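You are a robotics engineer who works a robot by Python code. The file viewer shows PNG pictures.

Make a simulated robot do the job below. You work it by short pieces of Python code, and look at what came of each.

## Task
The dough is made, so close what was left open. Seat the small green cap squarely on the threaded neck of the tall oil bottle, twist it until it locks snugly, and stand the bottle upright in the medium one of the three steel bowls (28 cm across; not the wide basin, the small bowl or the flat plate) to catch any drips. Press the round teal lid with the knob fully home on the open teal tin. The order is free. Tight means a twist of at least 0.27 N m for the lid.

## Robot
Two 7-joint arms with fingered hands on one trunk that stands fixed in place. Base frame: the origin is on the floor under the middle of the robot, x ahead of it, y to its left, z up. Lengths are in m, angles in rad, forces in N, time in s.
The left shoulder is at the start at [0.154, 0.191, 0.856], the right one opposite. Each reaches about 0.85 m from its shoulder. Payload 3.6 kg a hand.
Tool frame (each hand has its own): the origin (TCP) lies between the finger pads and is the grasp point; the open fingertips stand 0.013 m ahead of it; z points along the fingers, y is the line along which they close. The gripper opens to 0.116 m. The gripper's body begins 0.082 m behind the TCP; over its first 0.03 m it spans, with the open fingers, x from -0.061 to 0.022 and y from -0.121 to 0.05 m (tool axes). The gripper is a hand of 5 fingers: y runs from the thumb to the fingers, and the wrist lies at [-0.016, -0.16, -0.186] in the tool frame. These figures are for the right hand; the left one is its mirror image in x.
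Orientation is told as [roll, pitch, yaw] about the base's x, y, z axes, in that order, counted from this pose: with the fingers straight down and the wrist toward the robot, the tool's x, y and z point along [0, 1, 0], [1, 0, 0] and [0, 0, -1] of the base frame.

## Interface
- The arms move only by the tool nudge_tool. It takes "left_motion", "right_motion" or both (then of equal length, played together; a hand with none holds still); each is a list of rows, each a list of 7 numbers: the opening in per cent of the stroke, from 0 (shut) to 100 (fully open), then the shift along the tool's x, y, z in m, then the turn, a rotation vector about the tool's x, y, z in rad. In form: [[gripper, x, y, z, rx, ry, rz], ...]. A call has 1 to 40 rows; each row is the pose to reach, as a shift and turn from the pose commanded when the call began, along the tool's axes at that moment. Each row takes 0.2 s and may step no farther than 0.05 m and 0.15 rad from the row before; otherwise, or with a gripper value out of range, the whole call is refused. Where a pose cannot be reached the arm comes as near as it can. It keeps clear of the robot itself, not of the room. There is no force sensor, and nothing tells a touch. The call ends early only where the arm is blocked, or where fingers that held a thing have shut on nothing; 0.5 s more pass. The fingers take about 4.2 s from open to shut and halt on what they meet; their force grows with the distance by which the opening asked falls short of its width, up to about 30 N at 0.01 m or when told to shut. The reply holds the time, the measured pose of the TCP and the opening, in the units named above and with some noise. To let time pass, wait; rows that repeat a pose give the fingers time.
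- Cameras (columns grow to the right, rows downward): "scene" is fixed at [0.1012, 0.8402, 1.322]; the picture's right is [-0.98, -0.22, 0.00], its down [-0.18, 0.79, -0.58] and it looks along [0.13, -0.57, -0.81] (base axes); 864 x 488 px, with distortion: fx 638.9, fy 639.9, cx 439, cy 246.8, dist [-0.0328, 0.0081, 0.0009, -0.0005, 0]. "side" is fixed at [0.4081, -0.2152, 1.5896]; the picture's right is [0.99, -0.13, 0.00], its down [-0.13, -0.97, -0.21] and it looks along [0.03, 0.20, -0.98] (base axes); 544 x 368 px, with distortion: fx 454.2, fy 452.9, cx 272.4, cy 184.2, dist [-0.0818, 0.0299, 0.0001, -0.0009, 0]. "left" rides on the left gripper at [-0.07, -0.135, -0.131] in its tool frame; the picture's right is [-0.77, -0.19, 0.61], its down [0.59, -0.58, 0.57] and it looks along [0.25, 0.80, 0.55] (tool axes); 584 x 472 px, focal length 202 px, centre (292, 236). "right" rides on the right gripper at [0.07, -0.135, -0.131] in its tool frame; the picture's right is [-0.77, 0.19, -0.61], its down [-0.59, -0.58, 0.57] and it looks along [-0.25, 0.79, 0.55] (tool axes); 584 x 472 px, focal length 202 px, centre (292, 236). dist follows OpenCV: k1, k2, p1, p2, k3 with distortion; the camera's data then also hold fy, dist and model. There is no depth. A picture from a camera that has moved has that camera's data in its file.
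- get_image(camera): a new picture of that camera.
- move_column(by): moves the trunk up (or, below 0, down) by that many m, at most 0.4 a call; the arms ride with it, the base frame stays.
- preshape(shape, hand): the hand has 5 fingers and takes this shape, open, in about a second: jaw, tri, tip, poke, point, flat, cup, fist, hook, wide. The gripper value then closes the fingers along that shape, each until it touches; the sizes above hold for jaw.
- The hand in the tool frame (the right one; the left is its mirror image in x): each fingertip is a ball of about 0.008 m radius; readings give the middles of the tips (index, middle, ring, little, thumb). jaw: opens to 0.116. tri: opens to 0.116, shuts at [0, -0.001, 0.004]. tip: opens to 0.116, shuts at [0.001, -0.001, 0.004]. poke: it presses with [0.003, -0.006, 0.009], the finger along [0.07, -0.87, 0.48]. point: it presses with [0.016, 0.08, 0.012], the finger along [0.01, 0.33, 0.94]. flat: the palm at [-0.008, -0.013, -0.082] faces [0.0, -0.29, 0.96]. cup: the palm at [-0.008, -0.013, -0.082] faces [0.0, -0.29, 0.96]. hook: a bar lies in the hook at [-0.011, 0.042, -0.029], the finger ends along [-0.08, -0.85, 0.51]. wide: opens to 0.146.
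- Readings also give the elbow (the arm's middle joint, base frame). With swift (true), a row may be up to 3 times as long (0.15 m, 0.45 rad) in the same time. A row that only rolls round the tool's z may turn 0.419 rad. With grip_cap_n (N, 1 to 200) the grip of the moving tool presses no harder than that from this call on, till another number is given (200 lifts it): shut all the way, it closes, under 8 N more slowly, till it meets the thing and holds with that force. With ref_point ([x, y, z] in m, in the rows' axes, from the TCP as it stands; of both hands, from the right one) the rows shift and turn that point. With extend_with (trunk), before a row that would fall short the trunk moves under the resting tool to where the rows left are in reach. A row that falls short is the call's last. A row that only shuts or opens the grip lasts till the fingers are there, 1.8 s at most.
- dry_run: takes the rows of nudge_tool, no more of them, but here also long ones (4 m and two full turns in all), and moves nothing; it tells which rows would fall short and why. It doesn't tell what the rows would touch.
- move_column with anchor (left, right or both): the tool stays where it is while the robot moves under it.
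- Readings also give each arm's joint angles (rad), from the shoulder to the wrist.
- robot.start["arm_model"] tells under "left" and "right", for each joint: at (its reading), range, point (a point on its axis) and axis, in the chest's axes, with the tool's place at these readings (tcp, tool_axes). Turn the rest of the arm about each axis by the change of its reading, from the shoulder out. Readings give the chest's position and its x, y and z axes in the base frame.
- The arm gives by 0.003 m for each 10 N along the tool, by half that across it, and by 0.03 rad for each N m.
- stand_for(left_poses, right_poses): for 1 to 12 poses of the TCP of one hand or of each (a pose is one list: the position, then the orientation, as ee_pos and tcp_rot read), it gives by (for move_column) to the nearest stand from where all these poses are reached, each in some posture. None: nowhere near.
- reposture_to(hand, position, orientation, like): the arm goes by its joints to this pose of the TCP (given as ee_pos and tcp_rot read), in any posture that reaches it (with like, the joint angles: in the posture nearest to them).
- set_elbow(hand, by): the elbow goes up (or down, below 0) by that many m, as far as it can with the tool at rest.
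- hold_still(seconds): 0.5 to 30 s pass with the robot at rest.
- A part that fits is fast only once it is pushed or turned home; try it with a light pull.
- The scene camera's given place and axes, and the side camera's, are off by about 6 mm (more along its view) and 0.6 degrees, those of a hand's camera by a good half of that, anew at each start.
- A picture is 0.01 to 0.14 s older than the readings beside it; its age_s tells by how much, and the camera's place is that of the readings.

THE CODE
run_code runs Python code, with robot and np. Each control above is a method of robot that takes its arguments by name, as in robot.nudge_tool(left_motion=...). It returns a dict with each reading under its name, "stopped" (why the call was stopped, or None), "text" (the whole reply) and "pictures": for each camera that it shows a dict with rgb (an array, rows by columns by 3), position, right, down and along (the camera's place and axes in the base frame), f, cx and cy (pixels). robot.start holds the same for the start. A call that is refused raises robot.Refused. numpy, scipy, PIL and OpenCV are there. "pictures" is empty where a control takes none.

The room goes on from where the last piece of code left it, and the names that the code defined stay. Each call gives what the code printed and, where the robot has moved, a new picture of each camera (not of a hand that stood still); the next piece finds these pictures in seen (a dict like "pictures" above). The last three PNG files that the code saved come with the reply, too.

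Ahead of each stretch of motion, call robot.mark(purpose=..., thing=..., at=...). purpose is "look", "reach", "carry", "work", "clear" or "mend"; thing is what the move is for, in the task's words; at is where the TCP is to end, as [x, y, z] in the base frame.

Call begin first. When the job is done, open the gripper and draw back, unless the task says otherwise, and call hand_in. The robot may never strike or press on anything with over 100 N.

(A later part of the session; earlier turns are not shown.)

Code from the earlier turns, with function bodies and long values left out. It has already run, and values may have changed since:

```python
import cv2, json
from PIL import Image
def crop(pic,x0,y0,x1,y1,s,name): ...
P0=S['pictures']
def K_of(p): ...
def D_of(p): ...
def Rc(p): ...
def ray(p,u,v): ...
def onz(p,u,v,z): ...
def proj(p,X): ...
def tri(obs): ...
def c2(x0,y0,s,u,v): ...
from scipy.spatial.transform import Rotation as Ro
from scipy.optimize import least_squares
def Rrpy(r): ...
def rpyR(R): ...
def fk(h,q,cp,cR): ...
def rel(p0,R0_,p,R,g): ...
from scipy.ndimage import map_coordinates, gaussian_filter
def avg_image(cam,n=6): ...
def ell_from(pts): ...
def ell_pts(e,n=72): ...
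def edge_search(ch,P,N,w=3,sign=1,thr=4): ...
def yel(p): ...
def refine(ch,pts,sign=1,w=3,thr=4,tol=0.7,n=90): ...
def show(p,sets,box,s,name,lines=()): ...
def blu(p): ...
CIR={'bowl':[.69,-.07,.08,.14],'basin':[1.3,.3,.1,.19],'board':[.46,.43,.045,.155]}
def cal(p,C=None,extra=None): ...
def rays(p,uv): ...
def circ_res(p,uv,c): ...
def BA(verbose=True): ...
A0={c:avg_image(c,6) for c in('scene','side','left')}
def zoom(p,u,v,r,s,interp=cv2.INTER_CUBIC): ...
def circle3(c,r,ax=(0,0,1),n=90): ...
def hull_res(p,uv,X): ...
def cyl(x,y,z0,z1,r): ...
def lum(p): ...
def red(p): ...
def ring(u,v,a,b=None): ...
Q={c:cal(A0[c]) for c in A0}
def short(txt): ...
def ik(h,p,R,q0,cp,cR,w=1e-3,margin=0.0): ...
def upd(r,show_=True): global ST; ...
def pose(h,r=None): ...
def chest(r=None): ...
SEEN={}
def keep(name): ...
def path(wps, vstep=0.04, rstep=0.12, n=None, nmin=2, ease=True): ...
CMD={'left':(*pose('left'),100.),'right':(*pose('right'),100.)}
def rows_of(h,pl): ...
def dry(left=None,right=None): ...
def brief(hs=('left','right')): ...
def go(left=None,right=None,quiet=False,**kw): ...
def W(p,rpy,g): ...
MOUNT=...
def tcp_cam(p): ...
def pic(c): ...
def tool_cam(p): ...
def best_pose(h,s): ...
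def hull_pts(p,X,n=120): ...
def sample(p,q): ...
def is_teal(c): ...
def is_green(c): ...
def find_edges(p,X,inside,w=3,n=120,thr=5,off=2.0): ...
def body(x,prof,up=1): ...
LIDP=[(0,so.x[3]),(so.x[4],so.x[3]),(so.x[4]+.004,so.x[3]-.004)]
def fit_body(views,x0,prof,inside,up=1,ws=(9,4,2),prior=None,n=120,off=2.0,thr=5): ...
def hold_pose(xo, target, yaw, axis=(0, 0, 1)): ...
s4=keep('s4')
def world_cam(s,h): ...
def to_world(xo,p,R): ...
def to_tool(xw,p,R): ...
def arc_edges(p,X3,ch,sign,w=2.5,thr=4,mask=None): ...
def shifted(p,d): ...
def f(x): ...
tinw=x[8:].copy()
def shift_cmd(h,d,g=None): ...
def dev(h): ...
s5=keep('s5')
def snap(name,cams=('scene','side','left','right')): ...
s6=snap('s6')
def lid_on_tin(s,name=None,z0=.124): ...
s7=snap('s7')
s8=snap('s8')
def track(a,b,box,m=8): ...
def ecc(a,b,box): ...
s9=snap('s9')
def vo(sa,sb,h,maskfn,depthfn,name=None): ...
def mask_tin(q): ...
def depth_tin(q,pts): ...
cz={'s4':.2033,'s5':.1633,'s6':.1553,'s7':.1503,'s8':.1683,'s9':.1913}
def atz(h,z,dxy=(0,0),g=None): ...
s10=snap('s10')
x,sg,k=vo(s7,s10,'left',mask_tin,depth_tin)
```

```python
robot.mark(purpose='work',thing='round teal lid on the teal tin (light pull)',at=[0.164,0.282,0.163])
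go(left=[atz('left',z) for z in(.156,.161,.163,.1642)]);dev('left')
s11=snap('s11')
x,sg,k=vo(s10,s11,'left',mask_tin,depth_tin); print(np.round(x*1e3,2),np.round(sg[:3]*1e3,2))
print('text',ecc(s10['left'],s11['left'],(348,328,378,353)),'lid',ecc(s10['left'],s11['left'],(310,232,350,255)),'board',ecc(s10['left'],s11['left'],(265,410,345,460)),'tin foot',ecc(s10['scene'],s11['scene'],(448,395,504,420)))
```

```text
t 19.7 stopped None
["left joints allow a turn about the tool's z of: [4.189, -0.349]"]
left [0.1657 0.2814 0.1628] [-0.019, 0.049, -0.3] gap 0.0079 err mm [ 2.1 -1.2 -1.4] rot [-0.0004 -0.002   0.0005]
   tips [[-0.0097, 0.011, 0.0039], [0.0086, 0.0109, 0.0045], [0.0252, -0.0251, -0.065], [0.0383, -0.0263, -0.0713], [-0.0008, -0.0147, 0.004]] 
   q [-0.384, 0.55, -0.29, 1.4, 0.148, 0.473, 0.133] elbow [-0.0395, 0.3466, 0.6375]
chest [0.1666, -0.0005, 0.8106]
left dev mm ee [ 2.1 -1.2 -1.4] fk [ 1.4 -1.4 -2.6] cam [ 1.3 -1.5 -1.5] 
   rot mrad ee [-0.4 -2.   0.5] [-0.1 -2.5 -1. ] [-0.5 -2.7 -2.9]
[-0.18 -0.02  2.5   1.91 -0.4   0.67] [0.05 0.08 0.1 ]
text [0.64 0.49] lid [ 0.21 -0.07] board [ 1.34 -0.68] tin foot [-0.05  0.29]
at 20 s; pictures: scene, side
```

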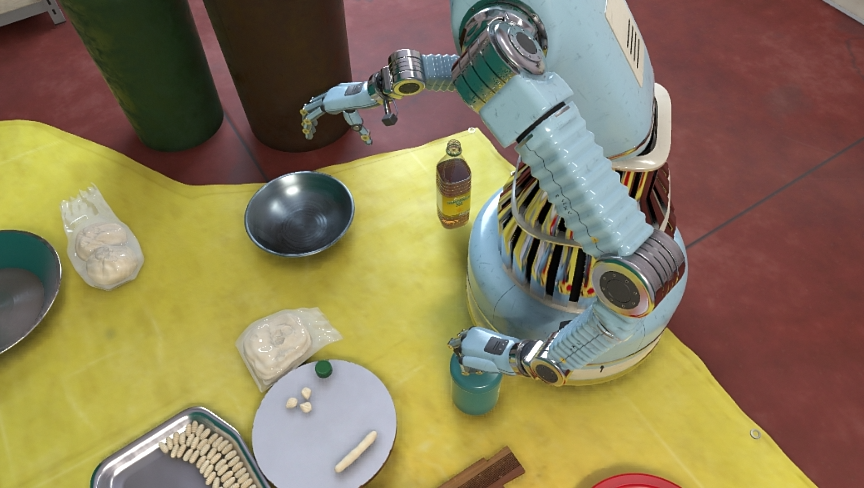

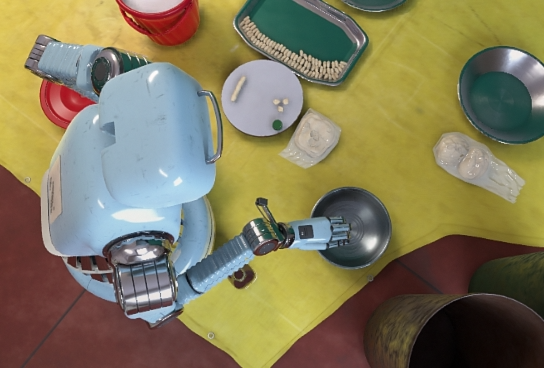

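```python
def prof_shift(a,b,P,N,w=3):
    s=np.arange(-w,w+.01,.1)
    def pr(p): return np.mean([sample(p,x+s[:,None]*n) for x,n in zip(P,N)],0)
    A=pr(a);B=pr(b)
    def f(x):
        Bs=np.stack([np.interp(s[10:-10]+x[0],s,B[:,i]) for i in range(3)],1); return (Bs*x[1]-A[10:-10]).ravel()
    return round(least_squares(f,[0.01,1]).x[0],2)
def report(a,b):
    q=shifted(world_cam(a,'left'),np.array([0.0011,.0013,-.0038])); L=body([.1662,.2819,.1204,.02,.01],LIDP); T=cyl(.1662,.2819,.003,.137,.052)
    P,N=hull_pts(q,L,400); ang=np.degrees(np.arctan2(N[:,1],N[:,0]))
    print(' lid edge',[(c,prof_shift(a['left'],b['left'],P[m],N[m])) for c in(-90,-60,0,35,65,130) for m in[abs(ang-c)<10]])
    P,N=hull_pts(q,T,400); ang=np.degrees(np.arctan2(N[:,1],N[:,0])); out=hull_res(q,P,L)>6
    print(' tin edge',[(c,prof_shift(a['left'],b['left'],P[m],N[m])) for c in(-40,0,35,70,115) for m in[(abs(ang-c)<14)&out]])
    print(' text',ecc(a['left'],b['left'],(348,338,365,353)),ecc(a['left'],b['left'],(362,322,378,342)),ecc(a['left'],b['left'],(370,296,383,322)))
for a,b in((s6,s7),(s7,s5),(s7,s8),(s7,s10),(s10,s11)): print('--');report(a,b)
def diff(a,b,box,s):
    A=show(a,[],box,s,None).astype(float);B=show(b,[],box,s,None).astype(float); return np.clip(128+4*(B*A.mean()/B.mean()-A),0,255).astype(np.uint8)
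Image.fromarray(np.hstack([diff(s10['left'],s11['left'],(255,225,415,380),5),diff(s7['left'],s8['left'],(255,225,415,380),5)])).save('a.png')
Image.fromarray(np.hstack([diff(s10['scene'],s11['scene'],(440,320,515,425),8),diff(s7['scene'],s8['scene'],(440,320,515,425),8)])).save('b.png')
```

```text
--
 lid edge [(-90, np.float64(0.01)), (-60, np.float64(-0.01)), (0, np.float64(-0.09)), (35, np.float64(0.0)), (65, np.float64(0.01)), (130, np.float64(0.08))]
 tin edge [(-40, np.float64(-0.06)), (0, np.float64(-0.2)), (35, np.float64(-0.21)), (70, np.float64(-0.15)), (115, np.float64(-0.02))]
 text [-0.12 -0.  ] [-0.16  0.01] [-0.12  0.01]
--
 lid edge [(-90, np.float64(0.04)), (-60, np.float64(0.19)), (0, np.float64(0.18)), (35, np.float64(-0.22)), (65, np.float64(-0.34)), (130, np.float64(-0.5))]
 tin edge [(-40, np.float64(0.34)), (0, np.float64(0.18)), (35, np.float64(-0.02)), (70, np.float64(-0.39)), (115, np.float64(-0.78))]
 text [ 0.46 -0.51] [ 0.44 -0.5 ] [ 0.41 -0.27]
--
 lid edge [(-90, np.float64(0.29)), (-60, np.float64(0.21)), (0, np.float64(0.05)), (35, np.float64(-0.13)), (65, np.float64(-0.2)), (130, np.float64(-0.53))]
 tin edge [(-40, np.float64(0.86)), (0, np.float64(1.74)), (35, np.float64(1.4)), (70, np.float64(0.49)), (115, np.float64(-1.0))]
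 text [2.5  0.37] [2.32 0.41] [2.19 0.94]
--
 lid edge [(-90, np.float64(0.17)), (-60, np.float64(-0.02)), (0, np.float64(-0.19)), (35, np.float64(-0.11)), (65, np.float64(-0.12)), (130, np.float64(0.01))]
 tin edge [(-40, np.float64(-0.06)), (0, np.float64(-0.29)), (35, np.float64(-0.31)), (70, np.float64(-0.27)), (115, np.float64(-0.16))]
 text [-0.22 -0.14] [-0.12 -0.21] [-0.12 -0.19]
--
 lid edge [(-90, np.float64(0.07)), (-60, np.float64(0.2)), (0, np.float64(0.15)), (35, np.float64(-0.04)), (65, np.float64(-0.11)), (130, np.float64(-0.45))]
 tin edge [(-40, np.float64(0.17)), (0, np.float64(0.69)), (35, np.float64(0.66)), (70, np.float64(0.36)), (115, np.float64(-0.08))]
 text [0.7  0.48] [0.61 0.5 ] [0.64 0.67]
at 20 s; pictures: a.png, b.png
```

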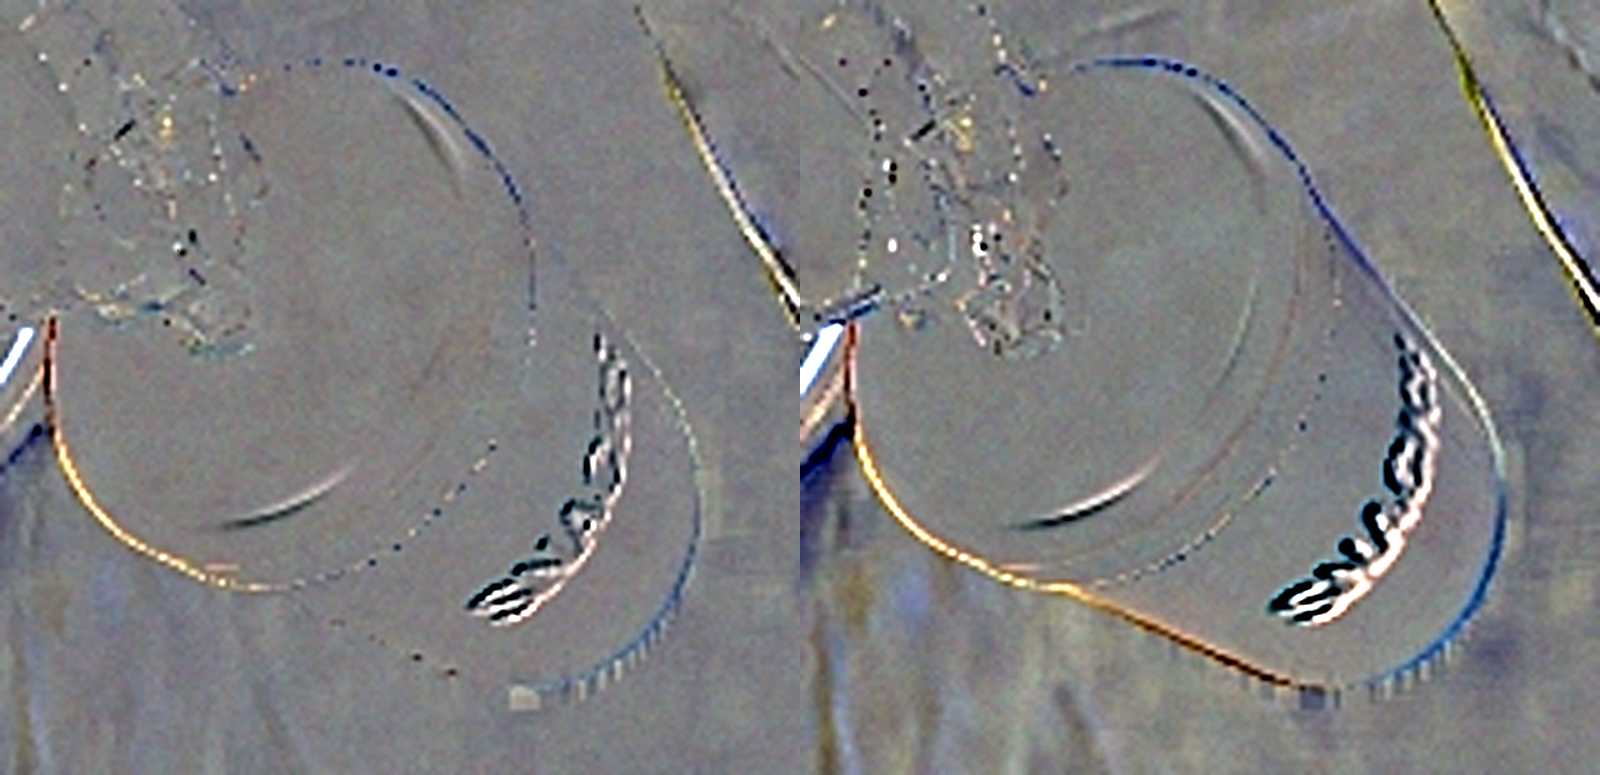

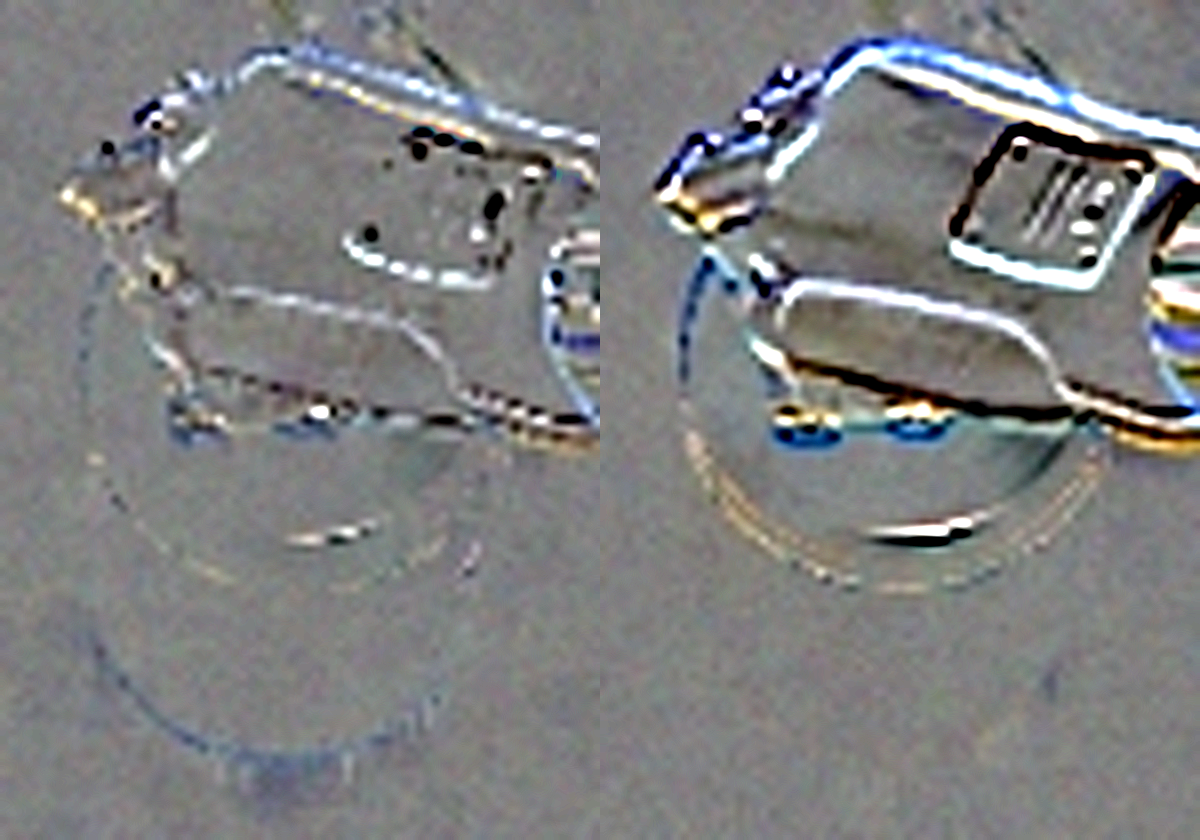

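```python
robot.mark(purpose='mend',thing='round teal lid: lift clear after the pull freed it',at=[0.164,0.282,0.21])
go(left=[atz('left',z) for z in(.170,.185,.203,.212)],quiet=True)
s12=snap('s12')
print('tin foot',ecc(P0['scene'],s12['scene'],(448,395,504,420)),'lid in hand',ecc(s9['left'],s12['left'],(310,232,350,255)))
robot.mark(purpose='work',thing='round teal lid on the teal tin',at=[0.164,0.282,0.161])
go(left=[atz('left',z,(0.0004,0.0003)) for z in(.204,.191,.182,.175,.169,.164,.162,.1605)]);dev('left')
s13=snap('s13')
x,sg,k=vo(s10,s13,'left',mask_tin,depth_tin); print(np.round(x*1e3,2),np.round(sg[:3]*1e3,2))
report(s10,s13);print('tin foot',ecc(P0['scene'],s13['scene'],(448,395,504,420)))
```

```text
tin foot [-0.43  0.25] lid in hand [-0.02 -0.05]
t 22.6 stopped None
["left joints allow a turn about the tool's z of: [4.189, -0.349]"]
left [0.1649 0.281  0.1613] [-0.018, 0.048, -0.302] gap 0.0079 err mm [ 0.9 -1.9  0.8] rot [ 0.0002 -0.0032 -0.0016]
   tips [[-0.0097, 0.011, 0.0039], [0.0086, 0.0109, 0.0045], [0.0252, -0.0251, -0.065], [0.0383, -0.0263, -0.0713], [-0.0008, -0.0147, 0.004]] 
   q [-0.379, 0.55, -0.293, 1.386, 0.147, 0.482, 0.136] elbow [-0.0391, 0.3451, 0.6362]
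chest [0.1663, -0.0006, 0.8107]
left dev mm ee [ 0.9 -1.9  0.8] fk [-0.9 -0.8 -0.7] cam [ 1.3 -1.4  0.9] 
   rot mrad ee [ 0.2 -3.2 -1.6] [-1.  -1.8 -1. ] [-3.  -6.2 -0.7]
[-0.59  0.33  0.87  0.06 -2.32  0.2 ] [0.04 0.07 0.11]
 lid edge [(-90, np.float64(-0.01)), (-60, np.float64(0.14)), (0, np.float64(0.1)), (35, np.float64(-0.14)), (65, np.float64(-0.1)), (130, np.float64(-0.34))]
 tin edge [(-40, np.float64(0.2)), (0, np.float64(0.37)), (35, np.float64(0.34)), (70, np.float64(0.16)), (115, np.float64(-0.1))]
 text [0.13 0.02] [0.09 0.1 ] [0.14 0.16]
tin foot [-0.27  0.23]
at 23 s; pictures: scene, side
```

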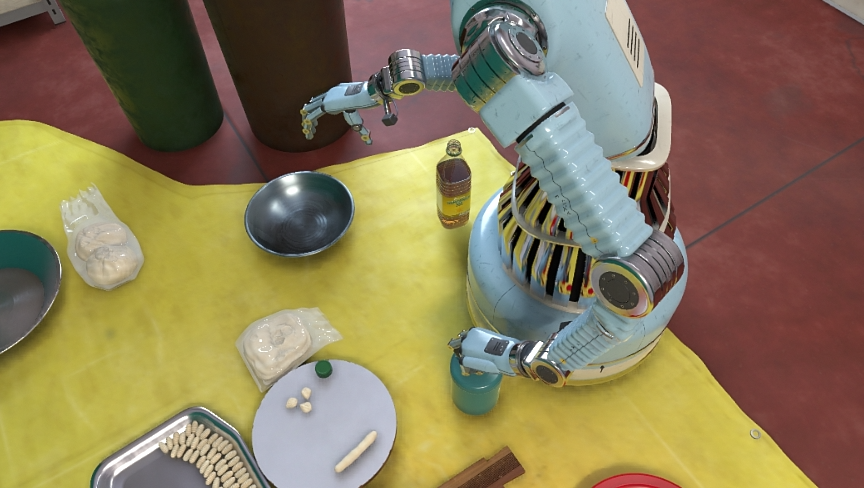

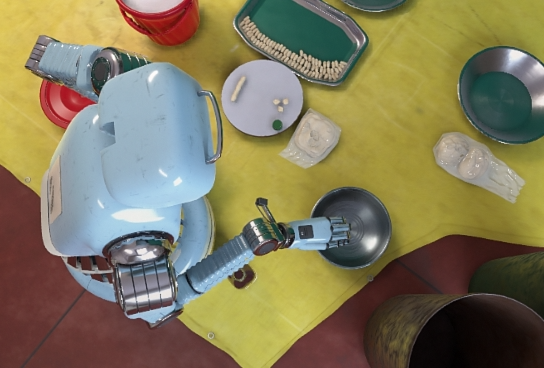

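```python
go(left=[atz('left',z) for z in(.156,.152,.149,.147,.1455,.144)]);dev('left')
s14=snap('s14')
x,sg,k=vo(s13,s14,'left',mask_tin,depth_tin); print(np.round(x*1e3,2),np.round(sg[:3]*1e3,2))
report(s13,s14);print('tin foot',ecc(P0['scene'],s14['scene'],(448,395,504,420)))
```

```text
t 24.3 stopped stopped in row 6 (left hand): the arm was blocked; the commanded pose is now the measured one
["left joints allow a turn about the tool's z of: [4.189, -0.349]", 'stopped in row 6 (left hand): the arm was blocked; the commanded pose is now the measured one']
left [0.1647 0.2803 0.1613] [-0.021, 0.053, -0.301] gap 0.0078 err mm [ 0.7 -2.6 17.3] rot [-0.0011  0.0024 -0.0004]
   tips [[-0.0099, 0.0104, 0.0044], [0.0086, 0.0109, 0.0045], [0.0252, -0.0251, -0.065], [0.0383, -0.0263, -0.0713], [-0.0008, -0.0147, 0.004]] 
   q [-0.38, 0.55, -0.293, 1.398, 0.147, 0.466, 0.136] elbow [-0.0387, 0.3439, 0.6366]
chest [0.1667, -0.0006, 0.8104]
left dev mm ee [ 0.7 -2.6 17.3] fk [ 0.7 -2.6 15.6] cam [ 0.6 -1.9 17.4] 
   rot mrad ee [-1.1  2.4 -0.4] [-0.9  4.3 -1.7] [-0.1  4.1 -2.2]
[ 1.03 -1.09 -0.1   1.7   8.3  -1.13] [0.04 0.1  0.15]
 lid edge [(-90, np.float64(0.1)), (-60, np.float64(-0.12)), (0, np.float64(-0.16)), (35, np.float64(-0.03)), (65, np.float64(-0.05)), (130, np.float64(0.18))]
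 tin edge [(-40, np.float64(-0.25)), (0, np.float64(-1.09)), (35, np.float64(-1.02)), (70, np.float64(-0.99)), (115, np.float64(-0.42))]
 text [-0.28 -0.48] [-0.35 -0.55] [-0.42 -0.55]
tin foot [-0.68 -0.12]
at 24 s; pictures: scene, side
```

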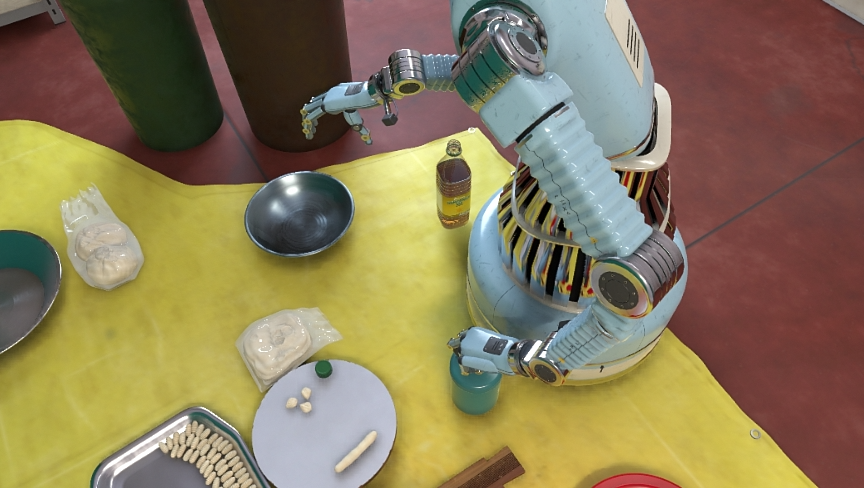

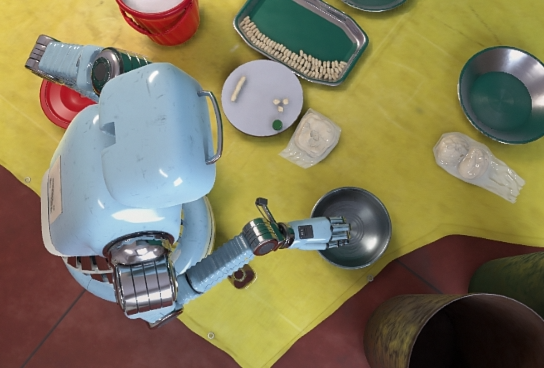

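```python
bp,bR,_=best_pose('left',s14); CMD['left']=(bp+[0,0,0.0005],bR,0.)
robot.mark(purpose='work',thing='round teal lid on the teal tin (light pull)',at=[0.165,0.281,0.1626])
go(left=[shift_cmd('left',[0,0,d]) for d in(.0007,.0013)]);dev('left')
s15=snap('s15')
x,sg,k=vo(s14,s15,'left',mask_tin,depth_tin); print(np.round(x*1e3,2),np.round(sg[:3]*1e3,2))
report(s14,s15);print('tin foot',ecc(P0['scene'],s15['scene'],(448,395,504,420)),'board',ecc(s14['left'],s15['left'],(265,410,345,460)))
```

```text
t 25.0 stopped None
["left joints allow a turn about the tool's z of: [4.189, -0.349]"]
left [0.1661 0.2815 0.1624] [-0.02, 0.054, -0.301] gap 0.0078 err mm [ 1.4  0.9 -0.2] rot [ 0.0008 -0.0005  0.001 ]
   tips [[-0.0099, 0.0104, 0.0044], [0.0086, 0.0109, 0.0045], [0.0252, -0.0251, -0.065], [0.0383, -0.0263, -0.0713], [-0.0008, -0.0147, 0.004]] 
   q [-0.38, 0.55, -0.291, 1.396, 0.147, 0.468, 0.138] elbow [-0.0372, 0.3436, 0.6364]
chest [0.1665, -0.0004, 0.8106]
left dev mm ee [ 1.4  0.9 -0.2] fk [-0.1  1.1 -2.8] cam [-0.2  1.3 -0.9] 
   rot mrad ee [ 0.8 -0.5  1. ] [-0.  -0.3  2.7] [-1.  -0.2  1.3]
[-0.4   0.16  0.53  0.48 -1.15  2.04] [0.05 0.07 0.11]
 lid edge [(-90, np.float64(0.01)), (-60, np.float64(0.05)), (0, np.float64(0.01)), (35, np.float64(-0.08)), (65, np.float64(-0.11)), (130, np.float64(-0.1))]
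 tin edge [(-40, np.float64(0.13)), (0, np.float64(0.32)), (35, np.float64(0.11)), (70, np.float64(0.0)), (115, np.float64(-0.1))]
 text [-0.01 -0.01] [ 0.02 -0.01] [0.02 0.02]
tin foot [-0.59  0.21] board [ 0.24 -0.92]
at 25 s; pictures: scene, side
```

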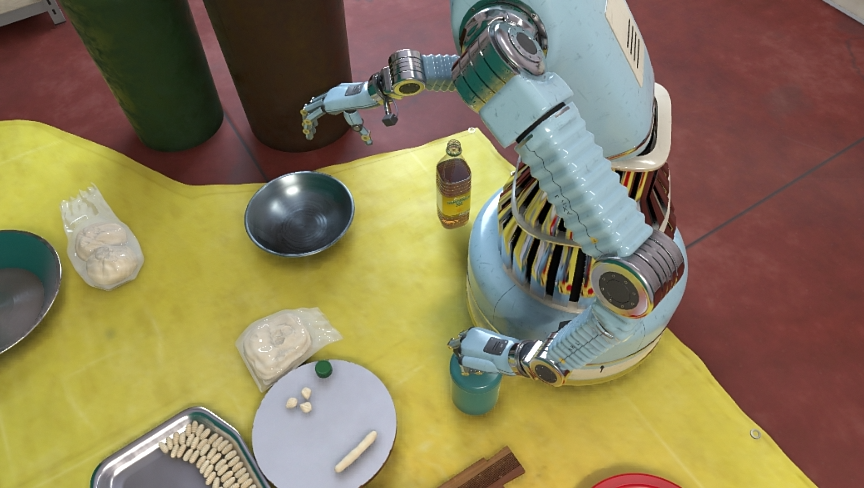

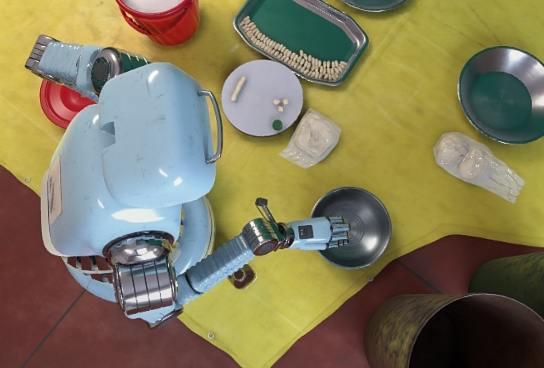

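```python
go(left=[shift_cmd('left',[0,0,d]) for d in(.0012,.0025)]);dev('left')
s16=snap('s16')
report(s14,s16);print('tin foot',ecc(P0['scene'],s16['scene'],(448,395,504,420)),'board',ecc(s14['left'],s16['left'],(265,410,345,460)))
Image.fromarray(diff(s14['left'],s16['left'],(185,225,415,472),4)).save('a.png')
```

```text
t 25.8 stopped None
["left joints allow a turn about the tool's z of: [4.189, -0.349]"]
left [0.1663 0.2824 0.1647] [-0.02, 0.054, -0.302] gap 0.0078 err mm [ 1.6  1.8 -0.4] rot [ 0.0008 -0.0005 -0.    ]
   tips [[-0.0099, 0.0104, 0.0044], [0.0086, 0.0109, 0.0045], [0.0252, -0.0251, -0.065], [0.0383, -0.0263, -0.0713], [-0.0008, -0.0147, 0.004]] 
   q [-0.387, 0.555, -0.29, 1.41, 0.148, 0.463, 0.138] elbow [-0.0398, 0.3475, 0.6381]
chest [0.1665, -0.0003, 0.8106]
left dev mm ee [ 1.6  1.8 -0.4] fk [ 0.4  1.  -2.6] cam [-0.4  1.8 -1. ] 
   rot mrad ee [ 0.8 -0.5 -0. ] [-0.8 -0.8  0.9] [-1.6 -0.4  1.4]
 lid edge [(-90, np.float64(0.24)), (-60, np.float64(0.2)), (0, np.float64(0.03)), (35, np.float64(-0.1)), (65, np.float64(-0.11)), (130, np.float64(-0.29))]
 tin edge [(-40, np.float64(0.15)), (0, np.float64(1.17)), (35, np.float64(0.72)), (70, np.float64(0.54)), (115, np.float64(-0.06))]
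 text [0.82 0.6 ] [0.75 0.7 ] [0.85 0.91]
tin foot [-0.53  0.31] board [ 1.4 -1.4]
at 26 s; pictures: scene, side, a.png
```

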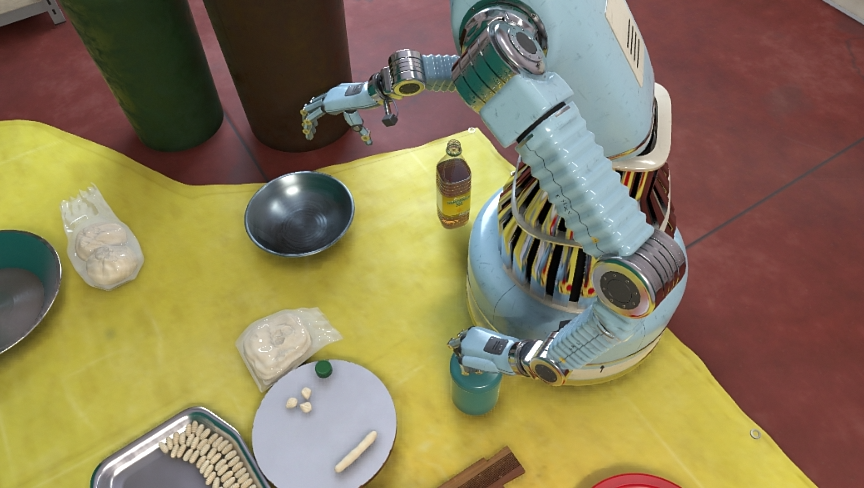

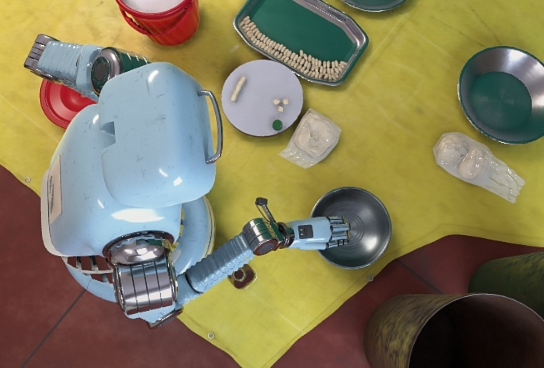

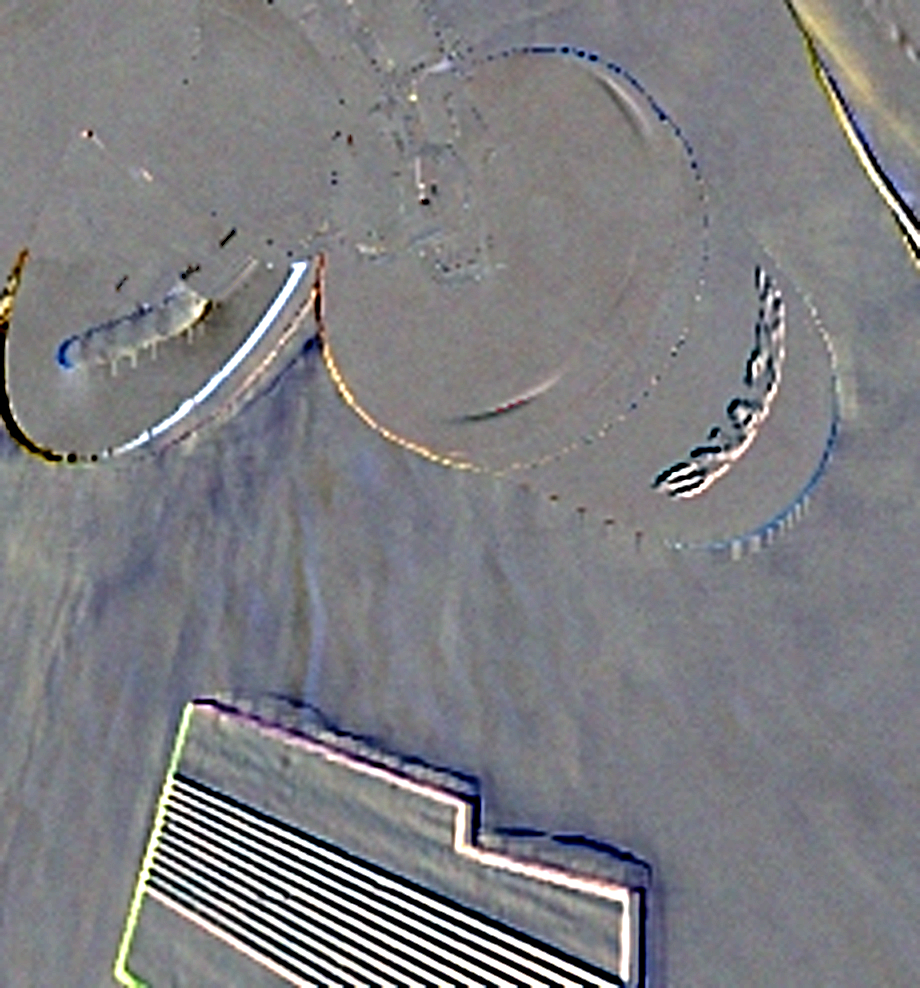

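```python
robot.mark(purpose='mend',thing='round teal lid: lift clear after the pull freed it',at=[0.165,0.282,0.21])
go(left=[atz('left',z) for z in(.171,.186,.203,.212)],quiet=True)
robot.mark(purpose='work',thing='round teal lid on the teal tin',at=[0.165,0.282,0.161])
go(left=[atz('left',z) for z in(.204,.191,.182,.175,.168,.163,.159,.155,.151,.149)]);dev('left')
s17=snap('s17')
report(s10,s17);report(s14,s17);print('tin foot',ecc(P0['scene'],s17['scene'],(448,395,504,420)))
```

```text
t 29.3 stopped None
["left joints allow a turn about the tool's z of: [4.189, -0.349]"]
left [0.1666 0.2822 0.1598] [-0.021, 0.056, -0.303] gap 0.0078 err mm [ 1.9  1.6 10.8] rot [ 0.0004  0.0017 -0.001 ]
   tips [[-0.0102, 0.01, 0.0032], [0.0086, 0.0109, 0.0045], [0.0252, -0.0251, -0.065], [0.0383, -0.0263, -0.0713], [0.0011, -0.0151, 0.0043]] 
   q [-0.375, 0.553, -0.295, 1.395, 0.145, 0.463, 0.141] elbow [-0.0367, 0.3473, 0.6364]
chest [0.1657, -0.0018, 0.8105]
left dev mm ee [ 1.9  1.6 10.8] fk [0.6 0.1 9.9] cam [-0.   1.2 11.7] 
   rot mrad ee [ 0.4  1.7 -1. ] [ 0.8  1.9 -1.2] [ 1.4  2.2 -0.4]
 lid edge [(-90, np.float64(0.12)), (-60, np.float64(-0.1)), (0, np.float64(-0.1)), (35, np.float64(-0.23)), (65, np.float64(-0.07)), (130, np.float64(0.08))]
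 tin edge [(-40, np.float64(-0.16)), (0, np.float64(-0.59)), (35, np.float64(-0.81)), (70, np.float64(-0.85)), (115, np.float64(-0.4))]
 text [-0.5  -0.24] [-0.48 -0.21] [-0.42 -0.12]
 lid edge [(-90, np.float64(0.01)), (-60, np.float64(-0.08)), (0, np.float64(-0.03)), (35, np.float64(-0.07)), (65, np.float64(0.08)), (130, np.float64(0.24))]
 tin edge [(-40, np.float64(-0.1)), (0, np.float64(0.07)), (35, np.float64(-0.13)), (70, np.float64(-0.03)), (115, np.float64(0.11))]
 text [-0.26  0.14] [-0.23  0.22] [-0.13  0.22]
tin foot [-0.77  0.25]
at 29 s; pictures: scene, left, side
```

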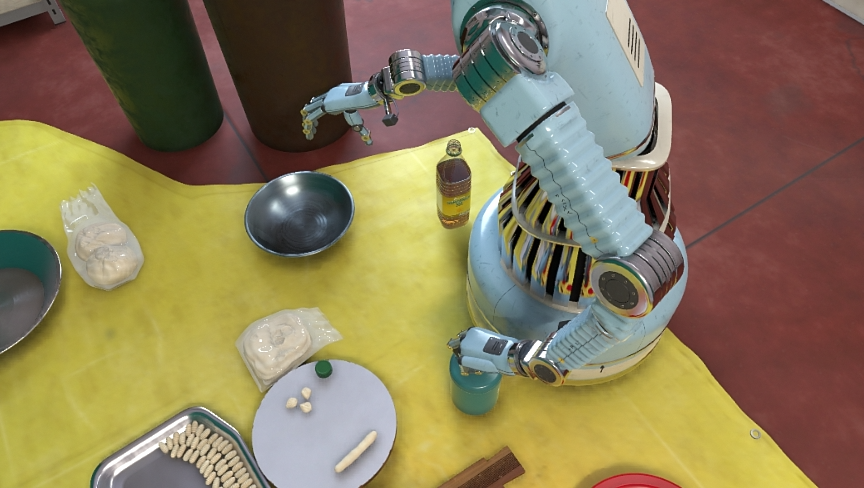

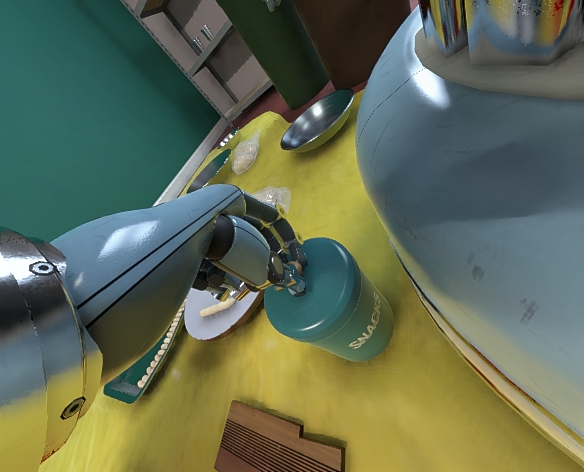

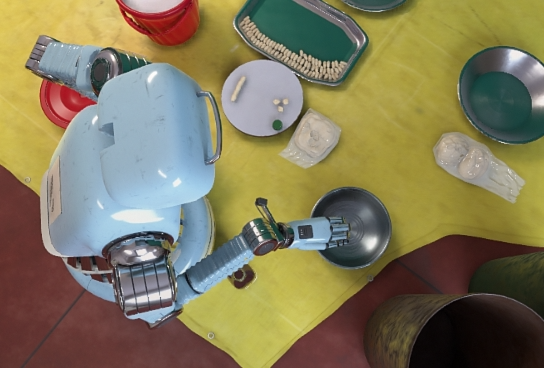

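```python
def sq(c,a,th,z,n=3.2,m=80):
    t=np.linspace(0,2*np.pi,m,endpoint=False); r=a/(np.abs(np.cos(t))**n+np.abs(np.sin(t))**n)**(1/n)
    return np.c_[c[0]+r*np.cos(t+th),c[1]+r*np.sin(t+th),np.full(m,z)]
B=np.array([.3133,-.1876]); th=np.radians(34)
qs=cal(s4['scene'])
a=show(s4['scene'],[proj(qs,sq(B,.038,th,z)) for z in(0.01,.1,.15,.2)],(425,130,485,240),8,None)
b=show(A0['side'],[proj(Q['side'],sq(B,.038,th,z)) for z in(0.01,.2)],(213,247,268,302),16,None)
Image.fromarray(np.hstack([a,b])).save('a.png')
def Rside(psi,tilt):
    Bm=np.array([[0,0,1],[0,-1,0],[1,0,0.]]).T
    return Ro.from_euler('z',psi,degrees=True).as_matrix()@Ro.from_euler('y',tilt,degrees=True).as_matrix()@Bm
cp,cR=chest()
for tilt in(15,25,35,45):
  for z in(.14,.165):
    q,e=ik('right',np.r_[B,z],Rside(124,tilt),np.array([.3,.6,0,1,0,0,0]),cp,cR); out=f'{tilt} {z} {np.round(q,2)} {e:.3f} | bowl'
    for psi in(45,60,75):
        q2,e2=ik('right',np.array([.691,-.078,z+.003]),Rside(psi,tilt),q,cp,cR); out+=f' {psi}: q4 {q2[3]:.2f} e {e2:.3f}'
    print(out)
```

```text
15 0.14 [ 0.65  0.53 -1.2   0.19  0.06  1.51  1.58] 0.053 | bowl 45: q4 0.19 e 0.058 60: q4 0.19 e 0.057 75: q4 0.19 e 0.066
15 0.165 [ 0.65  0.54 -1.18  0.19  0.05  1.56  1.59] 0.035 | bowl 45: q4 0.19 e 0.039 60: q4 0.19 e 0.038 75: q4 0.19 e 0.047
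25 0.14 [ 0.65  0.53 -1.24  0.19  0.11  1.45  1.45] 0.028 | bowl 45: q4 0.19 e 0.038 60: q4 0.19 e 0.036 75: q4 0.19 e 0.044
25 0.165 [ 0.64  0.54 -1.09  0.2  -0.04  1.5   1.48] 0.010 | bowl 45: q4 0.19 e 0.019 60: q4 0.19 e 0.017 75: q4 0.19 e 0.026
35 0.14 [ 0.62  0.52 -0.91  0.2  -0.2   1.38  1.35] 0.003 | bowl 45: q4 0.19 e 0.021 60: q4 0.19 e 0.018 75: q4 0.19 e 0.024
35 0.165 [ 0.45  0.71 -0.83  0.7  -0.25  1.15  1.44] 0.000 | bowl 45: q4 0.19 e 0.002 60: q4 0.37 e 0.000 75: q4 0.19 e 0.005
45 0.14 [ 0.42  0.73 -0.84  0.8  -0.2   0.96  1.27] 0.000 | bowl 45: q4 0.19 e 0.008 60: q4 0.19 e 0.002 75: q4 0.19 e 0.006
45 0.165 [ 0.37  0.84 -0.88  1.02 -0.12  0.86  1.27] 0.000 | bowl 45: q4 0.60 e 0.000 60: q4 0.70 e 0.000 75: q4 0.63 e 0.000
at 29 s; pictures: a.png
```

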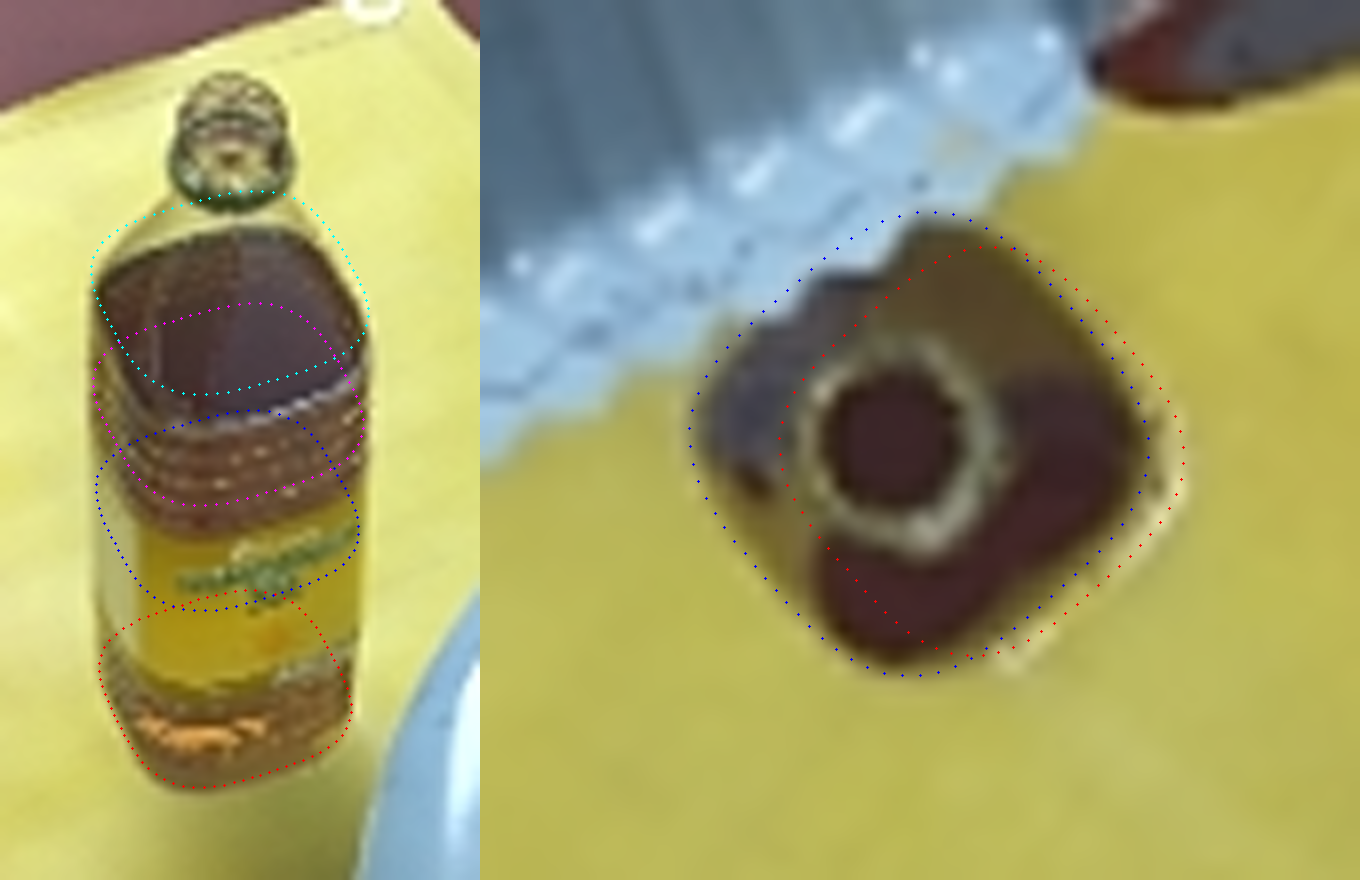

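```python
HS=np.array([[0,-.067,.004,.012],[0,-.075,-.03,.018],[0,-.075,-.06,.02],[0,-.06,-.09,.025],[-.02,-.07,-.115,.042],[0,-.02,-.1,.022],[-.04,-.02,-.1,.022],[0,.02,-.085,.022],[-.04,.02,-.085,.022],
 [.009,.06,-.06,.014],[-.045,.06,-.06,.014],[.009,.075,-.025,.012],[-.045,.07,-.025,.012],[.009,.066,.005,.009],[-.028,.066,0,.009],[-.016,-.12,-.15,.05],[-.016,-.16,-.186,.06],[.07,-.135,-.131,.028]])
def bottle_clear(h,p,R,Bc=None,top=.28):
    Bc=B if Bc is None else Bc
    H=HS.copy()
    if h=='left': H[:,0]*=-1
    X=p+H[:,:3]@R.T; zs=np.linspace(0,top,57); rs=np.interp(zs,[0,.19,.25,.28],[.041,.041,.018,.018])
    rad=np.linalg.norm(X[:,:2]-Bc,axis=1)
    d=np.sqrt(np.maximum(rad[:,None]-rs,0)**2+(X[:,2:3]-zs)**2).min(1)-H[:,3]
    return round(float(d.min()),3),int(d.argmin())
def dirv(a): return np.array([np.cos(np.radians(a)),np.sin(np.radians(a)),0])
for tilt,gz in((42,.165),(45,.16),(38,.172)):
    Rg=Rside(124,tilt); pg=np.r_[B,gz]+0.003*dirv(124)
    pre=pg-0.075*dirv(124)+[0,0,.03]
    rw=[(np.array([.49,-.27,.29]),Rside(108,66),100.),(pre,Rg,100.),(pg,Rg,70.)]
    print(tilt,gz,[bottle_clear('right',p,R) for p,R,g in path([CMD['right']]+rw)])
    yaws=np.arange(-1.2,-.5,.1)
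    lw=[W([.3,.3,.25],[0,0,0],30),W([.496,.319,.1],[0,0,.3],30),W([.46,.1,.34],[0,0,-.7],30)]
    l=lw+[W([*B,.275],[0,0,y],30) for y in yaws]; r=rw+[rw[-1]]*len(yaws)
    print(np.round(yaws,2),[x[:260] for x in dry(l,r).split('\n') if 'fingertips at' not in x])
    yaws=np.arange(-1.2,-3,-.15)
    l=lw+[W([*B,.275],[0,0,y],30) for y in yaws]; r=rw+[rw[-1]]*len(yaws)
    print(np.round(yaws,2),[x[:260] for x in dry(l,r).split('\n') if 'fingertips at' not in x])
    r=rw+[(pg+[0,0,.1],Rg,70.),(np.array([.691,-.078,gz+.1]),Rside(62,tilt),70.),(np.array([.691,-.078,gz]),Rside(62,tilt),70.),(np.array([.691,-.078,gz-.006]),Rside(62,tilt),70.)]
    print('bowl',short(dry(right=r)))
```

```text
42 0.165 [(0.164, 0), (0.147, 0), (0.134, 0), (0.13, 0), (0.127, 0), (0.119, 0), (0.099, 0), (0.072, 0), (0.052, 0), (0.041, 13), (0.017, 13), (0.014, 13), (0.01, 7)]
[-1.2 -1.1 -1.  -0.9 -0.8 -0.7 -0.6] ["left hand would fall short: row 9, 10 (row 9: the arm would meet the robot's body; short by 0.0 m and 0.105 rad; no clear posture reaches the last pose from here; it does with the tool turned by [-0.209, 0.14, 0.0] rad about the base axes; with extend_with the"]
[-1.2  -1.35 -1.5  -1.65 -1.8  -1.95 -2.1  -2.25 -2.4  -2.55 -2.7  -2.85] ['every row is in reach']
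bowl every row is in reach
45 0.16 [(0.164, 0), (0.148, 0), (0.135, 0), (0.13, 0), (0.128, 0), (0.123, 0), (0.111, 0), (0.087, 0), (0.064, 0), (0.047, 0), (0.036, 13), (0.016, 13), (0.014, 13), (0.007, 7)]
[-1.2 -1.1 -1.  -0.9 -0.8 -0.7 -0.6] ["left hand would fall short: row 9, 10 (row 9: the arm would meet the robot's body; short by 0.0 m and 0.105 rad; no clear posture reaches the last pose from here; it does with the tool turned by [-0.209, 0.14, 0.0] rad about the base axes; with extend_with the"]
[-1.2  -1.35 -1.5  -1.65 -1.8  -1.95 -2.1  -2.25 -2.4  -2.55 -2.7  -2.85] ['every row is in reach']
bowl every row is in reach
38 0.172 [(0.163, 0), (0.146, 0), (0.132, 0), (0.128, 0), (0.127, 0), (0.121, 0), (0.108, 0), (0.086, 0), (0.066, 0), (0.051, 0), (0.04, 13), (0.017, 13), (0.014, 13), (0.014, 0)]
[-1.2 -1.1 -1.  -0.9 -0.8 -0.7 -0.6] ["left hand would fall short: row 9, 10 (row 9: the arm would meet the robot's body; short by 0.0 m and 0.105 rad; no clear posture reaches the last pose from here; it does with the tool turned by [-0.209, 0.14, 0.0] rad about the base axes; with extend_with the"]
[-1.2  -1.35 -1.5  -1.65 -1.8  -1.95 -2.1  -2.25 -2.4  -2.55 -2.7  -2.85] ['every row is in reach']
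bowl every row is in reach
at 29 s; pictures: scene, side
```

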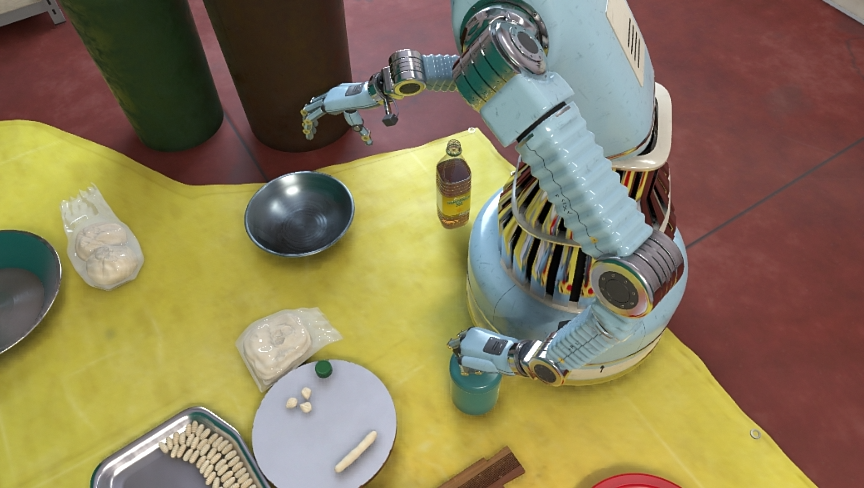

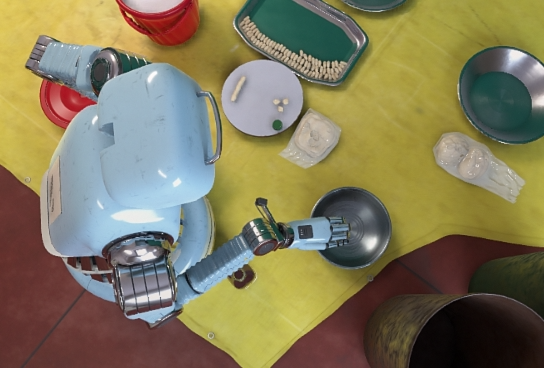

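```python
robot.mark(purpose='clear',thing='round teal lid with the knob',at=[0.165,0.282,0.2])
pl=[atz('left',.155),atz('left',.1595),atz('left',.1595,g=36)]
go(left=pl)
TILT=42;GZ=.163
Rg=Rside(124,TILT); pg=np.r_[B,GZ]+0.002*dirv(124); pre=pg-0.075*dirv(124)+[0,0,.03]
capxy=np.array([.4961,.3189])
p0,Rl0,_=CMD['left']
lw=[CMD['left'],(p0+[0.001,0,.035],Rl0,40.),W([.33,.30,.205],[0,0,-.03],47),W([*capxy,.10],[0,0,.25],52)]
rw=[CMD['right'],(np.array([.49,-.27,.29]),Rside(108,66),100.),(pre,Rg,100.)]
l=path(lw,n=14);r=path(rw,n=14)
print([x[:200] for x in dry(l,r).split('\n') if 'fingertips at' not in x]); print(np.array([x[0] for x in l]))
assert ST['left_finger_gap']>.03
robot.mark(purpose='reach',thing='small green cap (left hand) and tall oil bottle (right hand)',at=[.496,.319,.056])
go(left=l,right=r)
```

```text
t 32.2 stopped None
["left joints allow a turn about the tool's z of: [4.189, -0.349]"]
left [0.1704 0.28   0.1621] [-0.023, 0.033, -0.302] gap 0.0405 err mm [ 5.7 -0.6  2.6] rot [-0.0083 -0.0197  0.0001]
   tips [[-0.0086, 0.0283, 0.0054], [0.0088, 0.0276, 0.0048], [0.0246, -0.0253, -0.0511], [0.0362, -0.0281, -0.0599], [0.0008, -0.0286, 0.0037]] 
   q [-0.375, 0.55, -0.291, 1.391, 0.145, 0.489, 0.141] elbow [-0.0383, 0.3444, 0.6329]
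chest [0.1668, -0.0019, 0.8111]
['every row is in reach']
[[0.1648 0.2806 0.172 ]
 [0.1656 0.2806 0.1941]
 [0.1776 0.2819 0.1985]
 [0.2081 0.2855 0.2016]
 [0.2488 0.2904 0.2036]
 [0.2917 0.2955 0.2047]
 [0.3284 0.2998 0.205 ]
 [0.3584 0.3033 0.2015]
 [0.3876 0.3066 0.1908]
 [0.4161 0.3099 0.1741]
 [0.4437 0.313  0.1526]
 [0.4704 0.316  0.1275]
 [0.4885 0.3181 0.1085]
 [0.4961 0.3189 0.1   ]]
t 35.6 stopped None
["left joints allow a turn about the tool's z of: [0.873, -0.349]", "right joints allow a turn about the tool's z of: [0.698, -0.175]"]
left [0.4967 0.3179 0.0995] [-0.003, 0.002, 0.25] gap 0.0589 err mm [ 0.6 -1.  -0.5] rot [-0.0034  0.0012  0.    ]
   tips [[-0.01, 0.0367, 0.0045], [0.0095, 0.0371, 0.0041], [0.0246, -0.0253, -0.0511], [0.0362, -0.0281, -0.0599], [0.0001, -0.0386, 0.0054]] 
   q [0.342, 0.162, 0.234, 1.094, 0.119, -0.042, 0.115] elbow [0.1432, 0.2413, 0.4893]
right [ 0.3542 -0.2464  0.1922] [0.842, -0.003, 0.59] gap 0.1161 err mm [ 0.1  1.7 -0.8] rot [ 0.0052 -0.0001 -0.0034]
   tips [[0.0089, 0.0656, 0.0058], [-0.0102, 0.0661, 0.0054], [-0.0277, 0.0663, 0.0], [-0.0446, 0.0664, -0.02], [0.0, -0.0665, 0.0046]] 
   q [0.674, 0.976, -1.454, 0.843, 0.414, 1.108, 1.175] elbow [0.2563, -0.4144, 0.5827]
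chest [0.167, -0.0017, 0.8112]
at 36 s; pictures: scene, right, left, side
```

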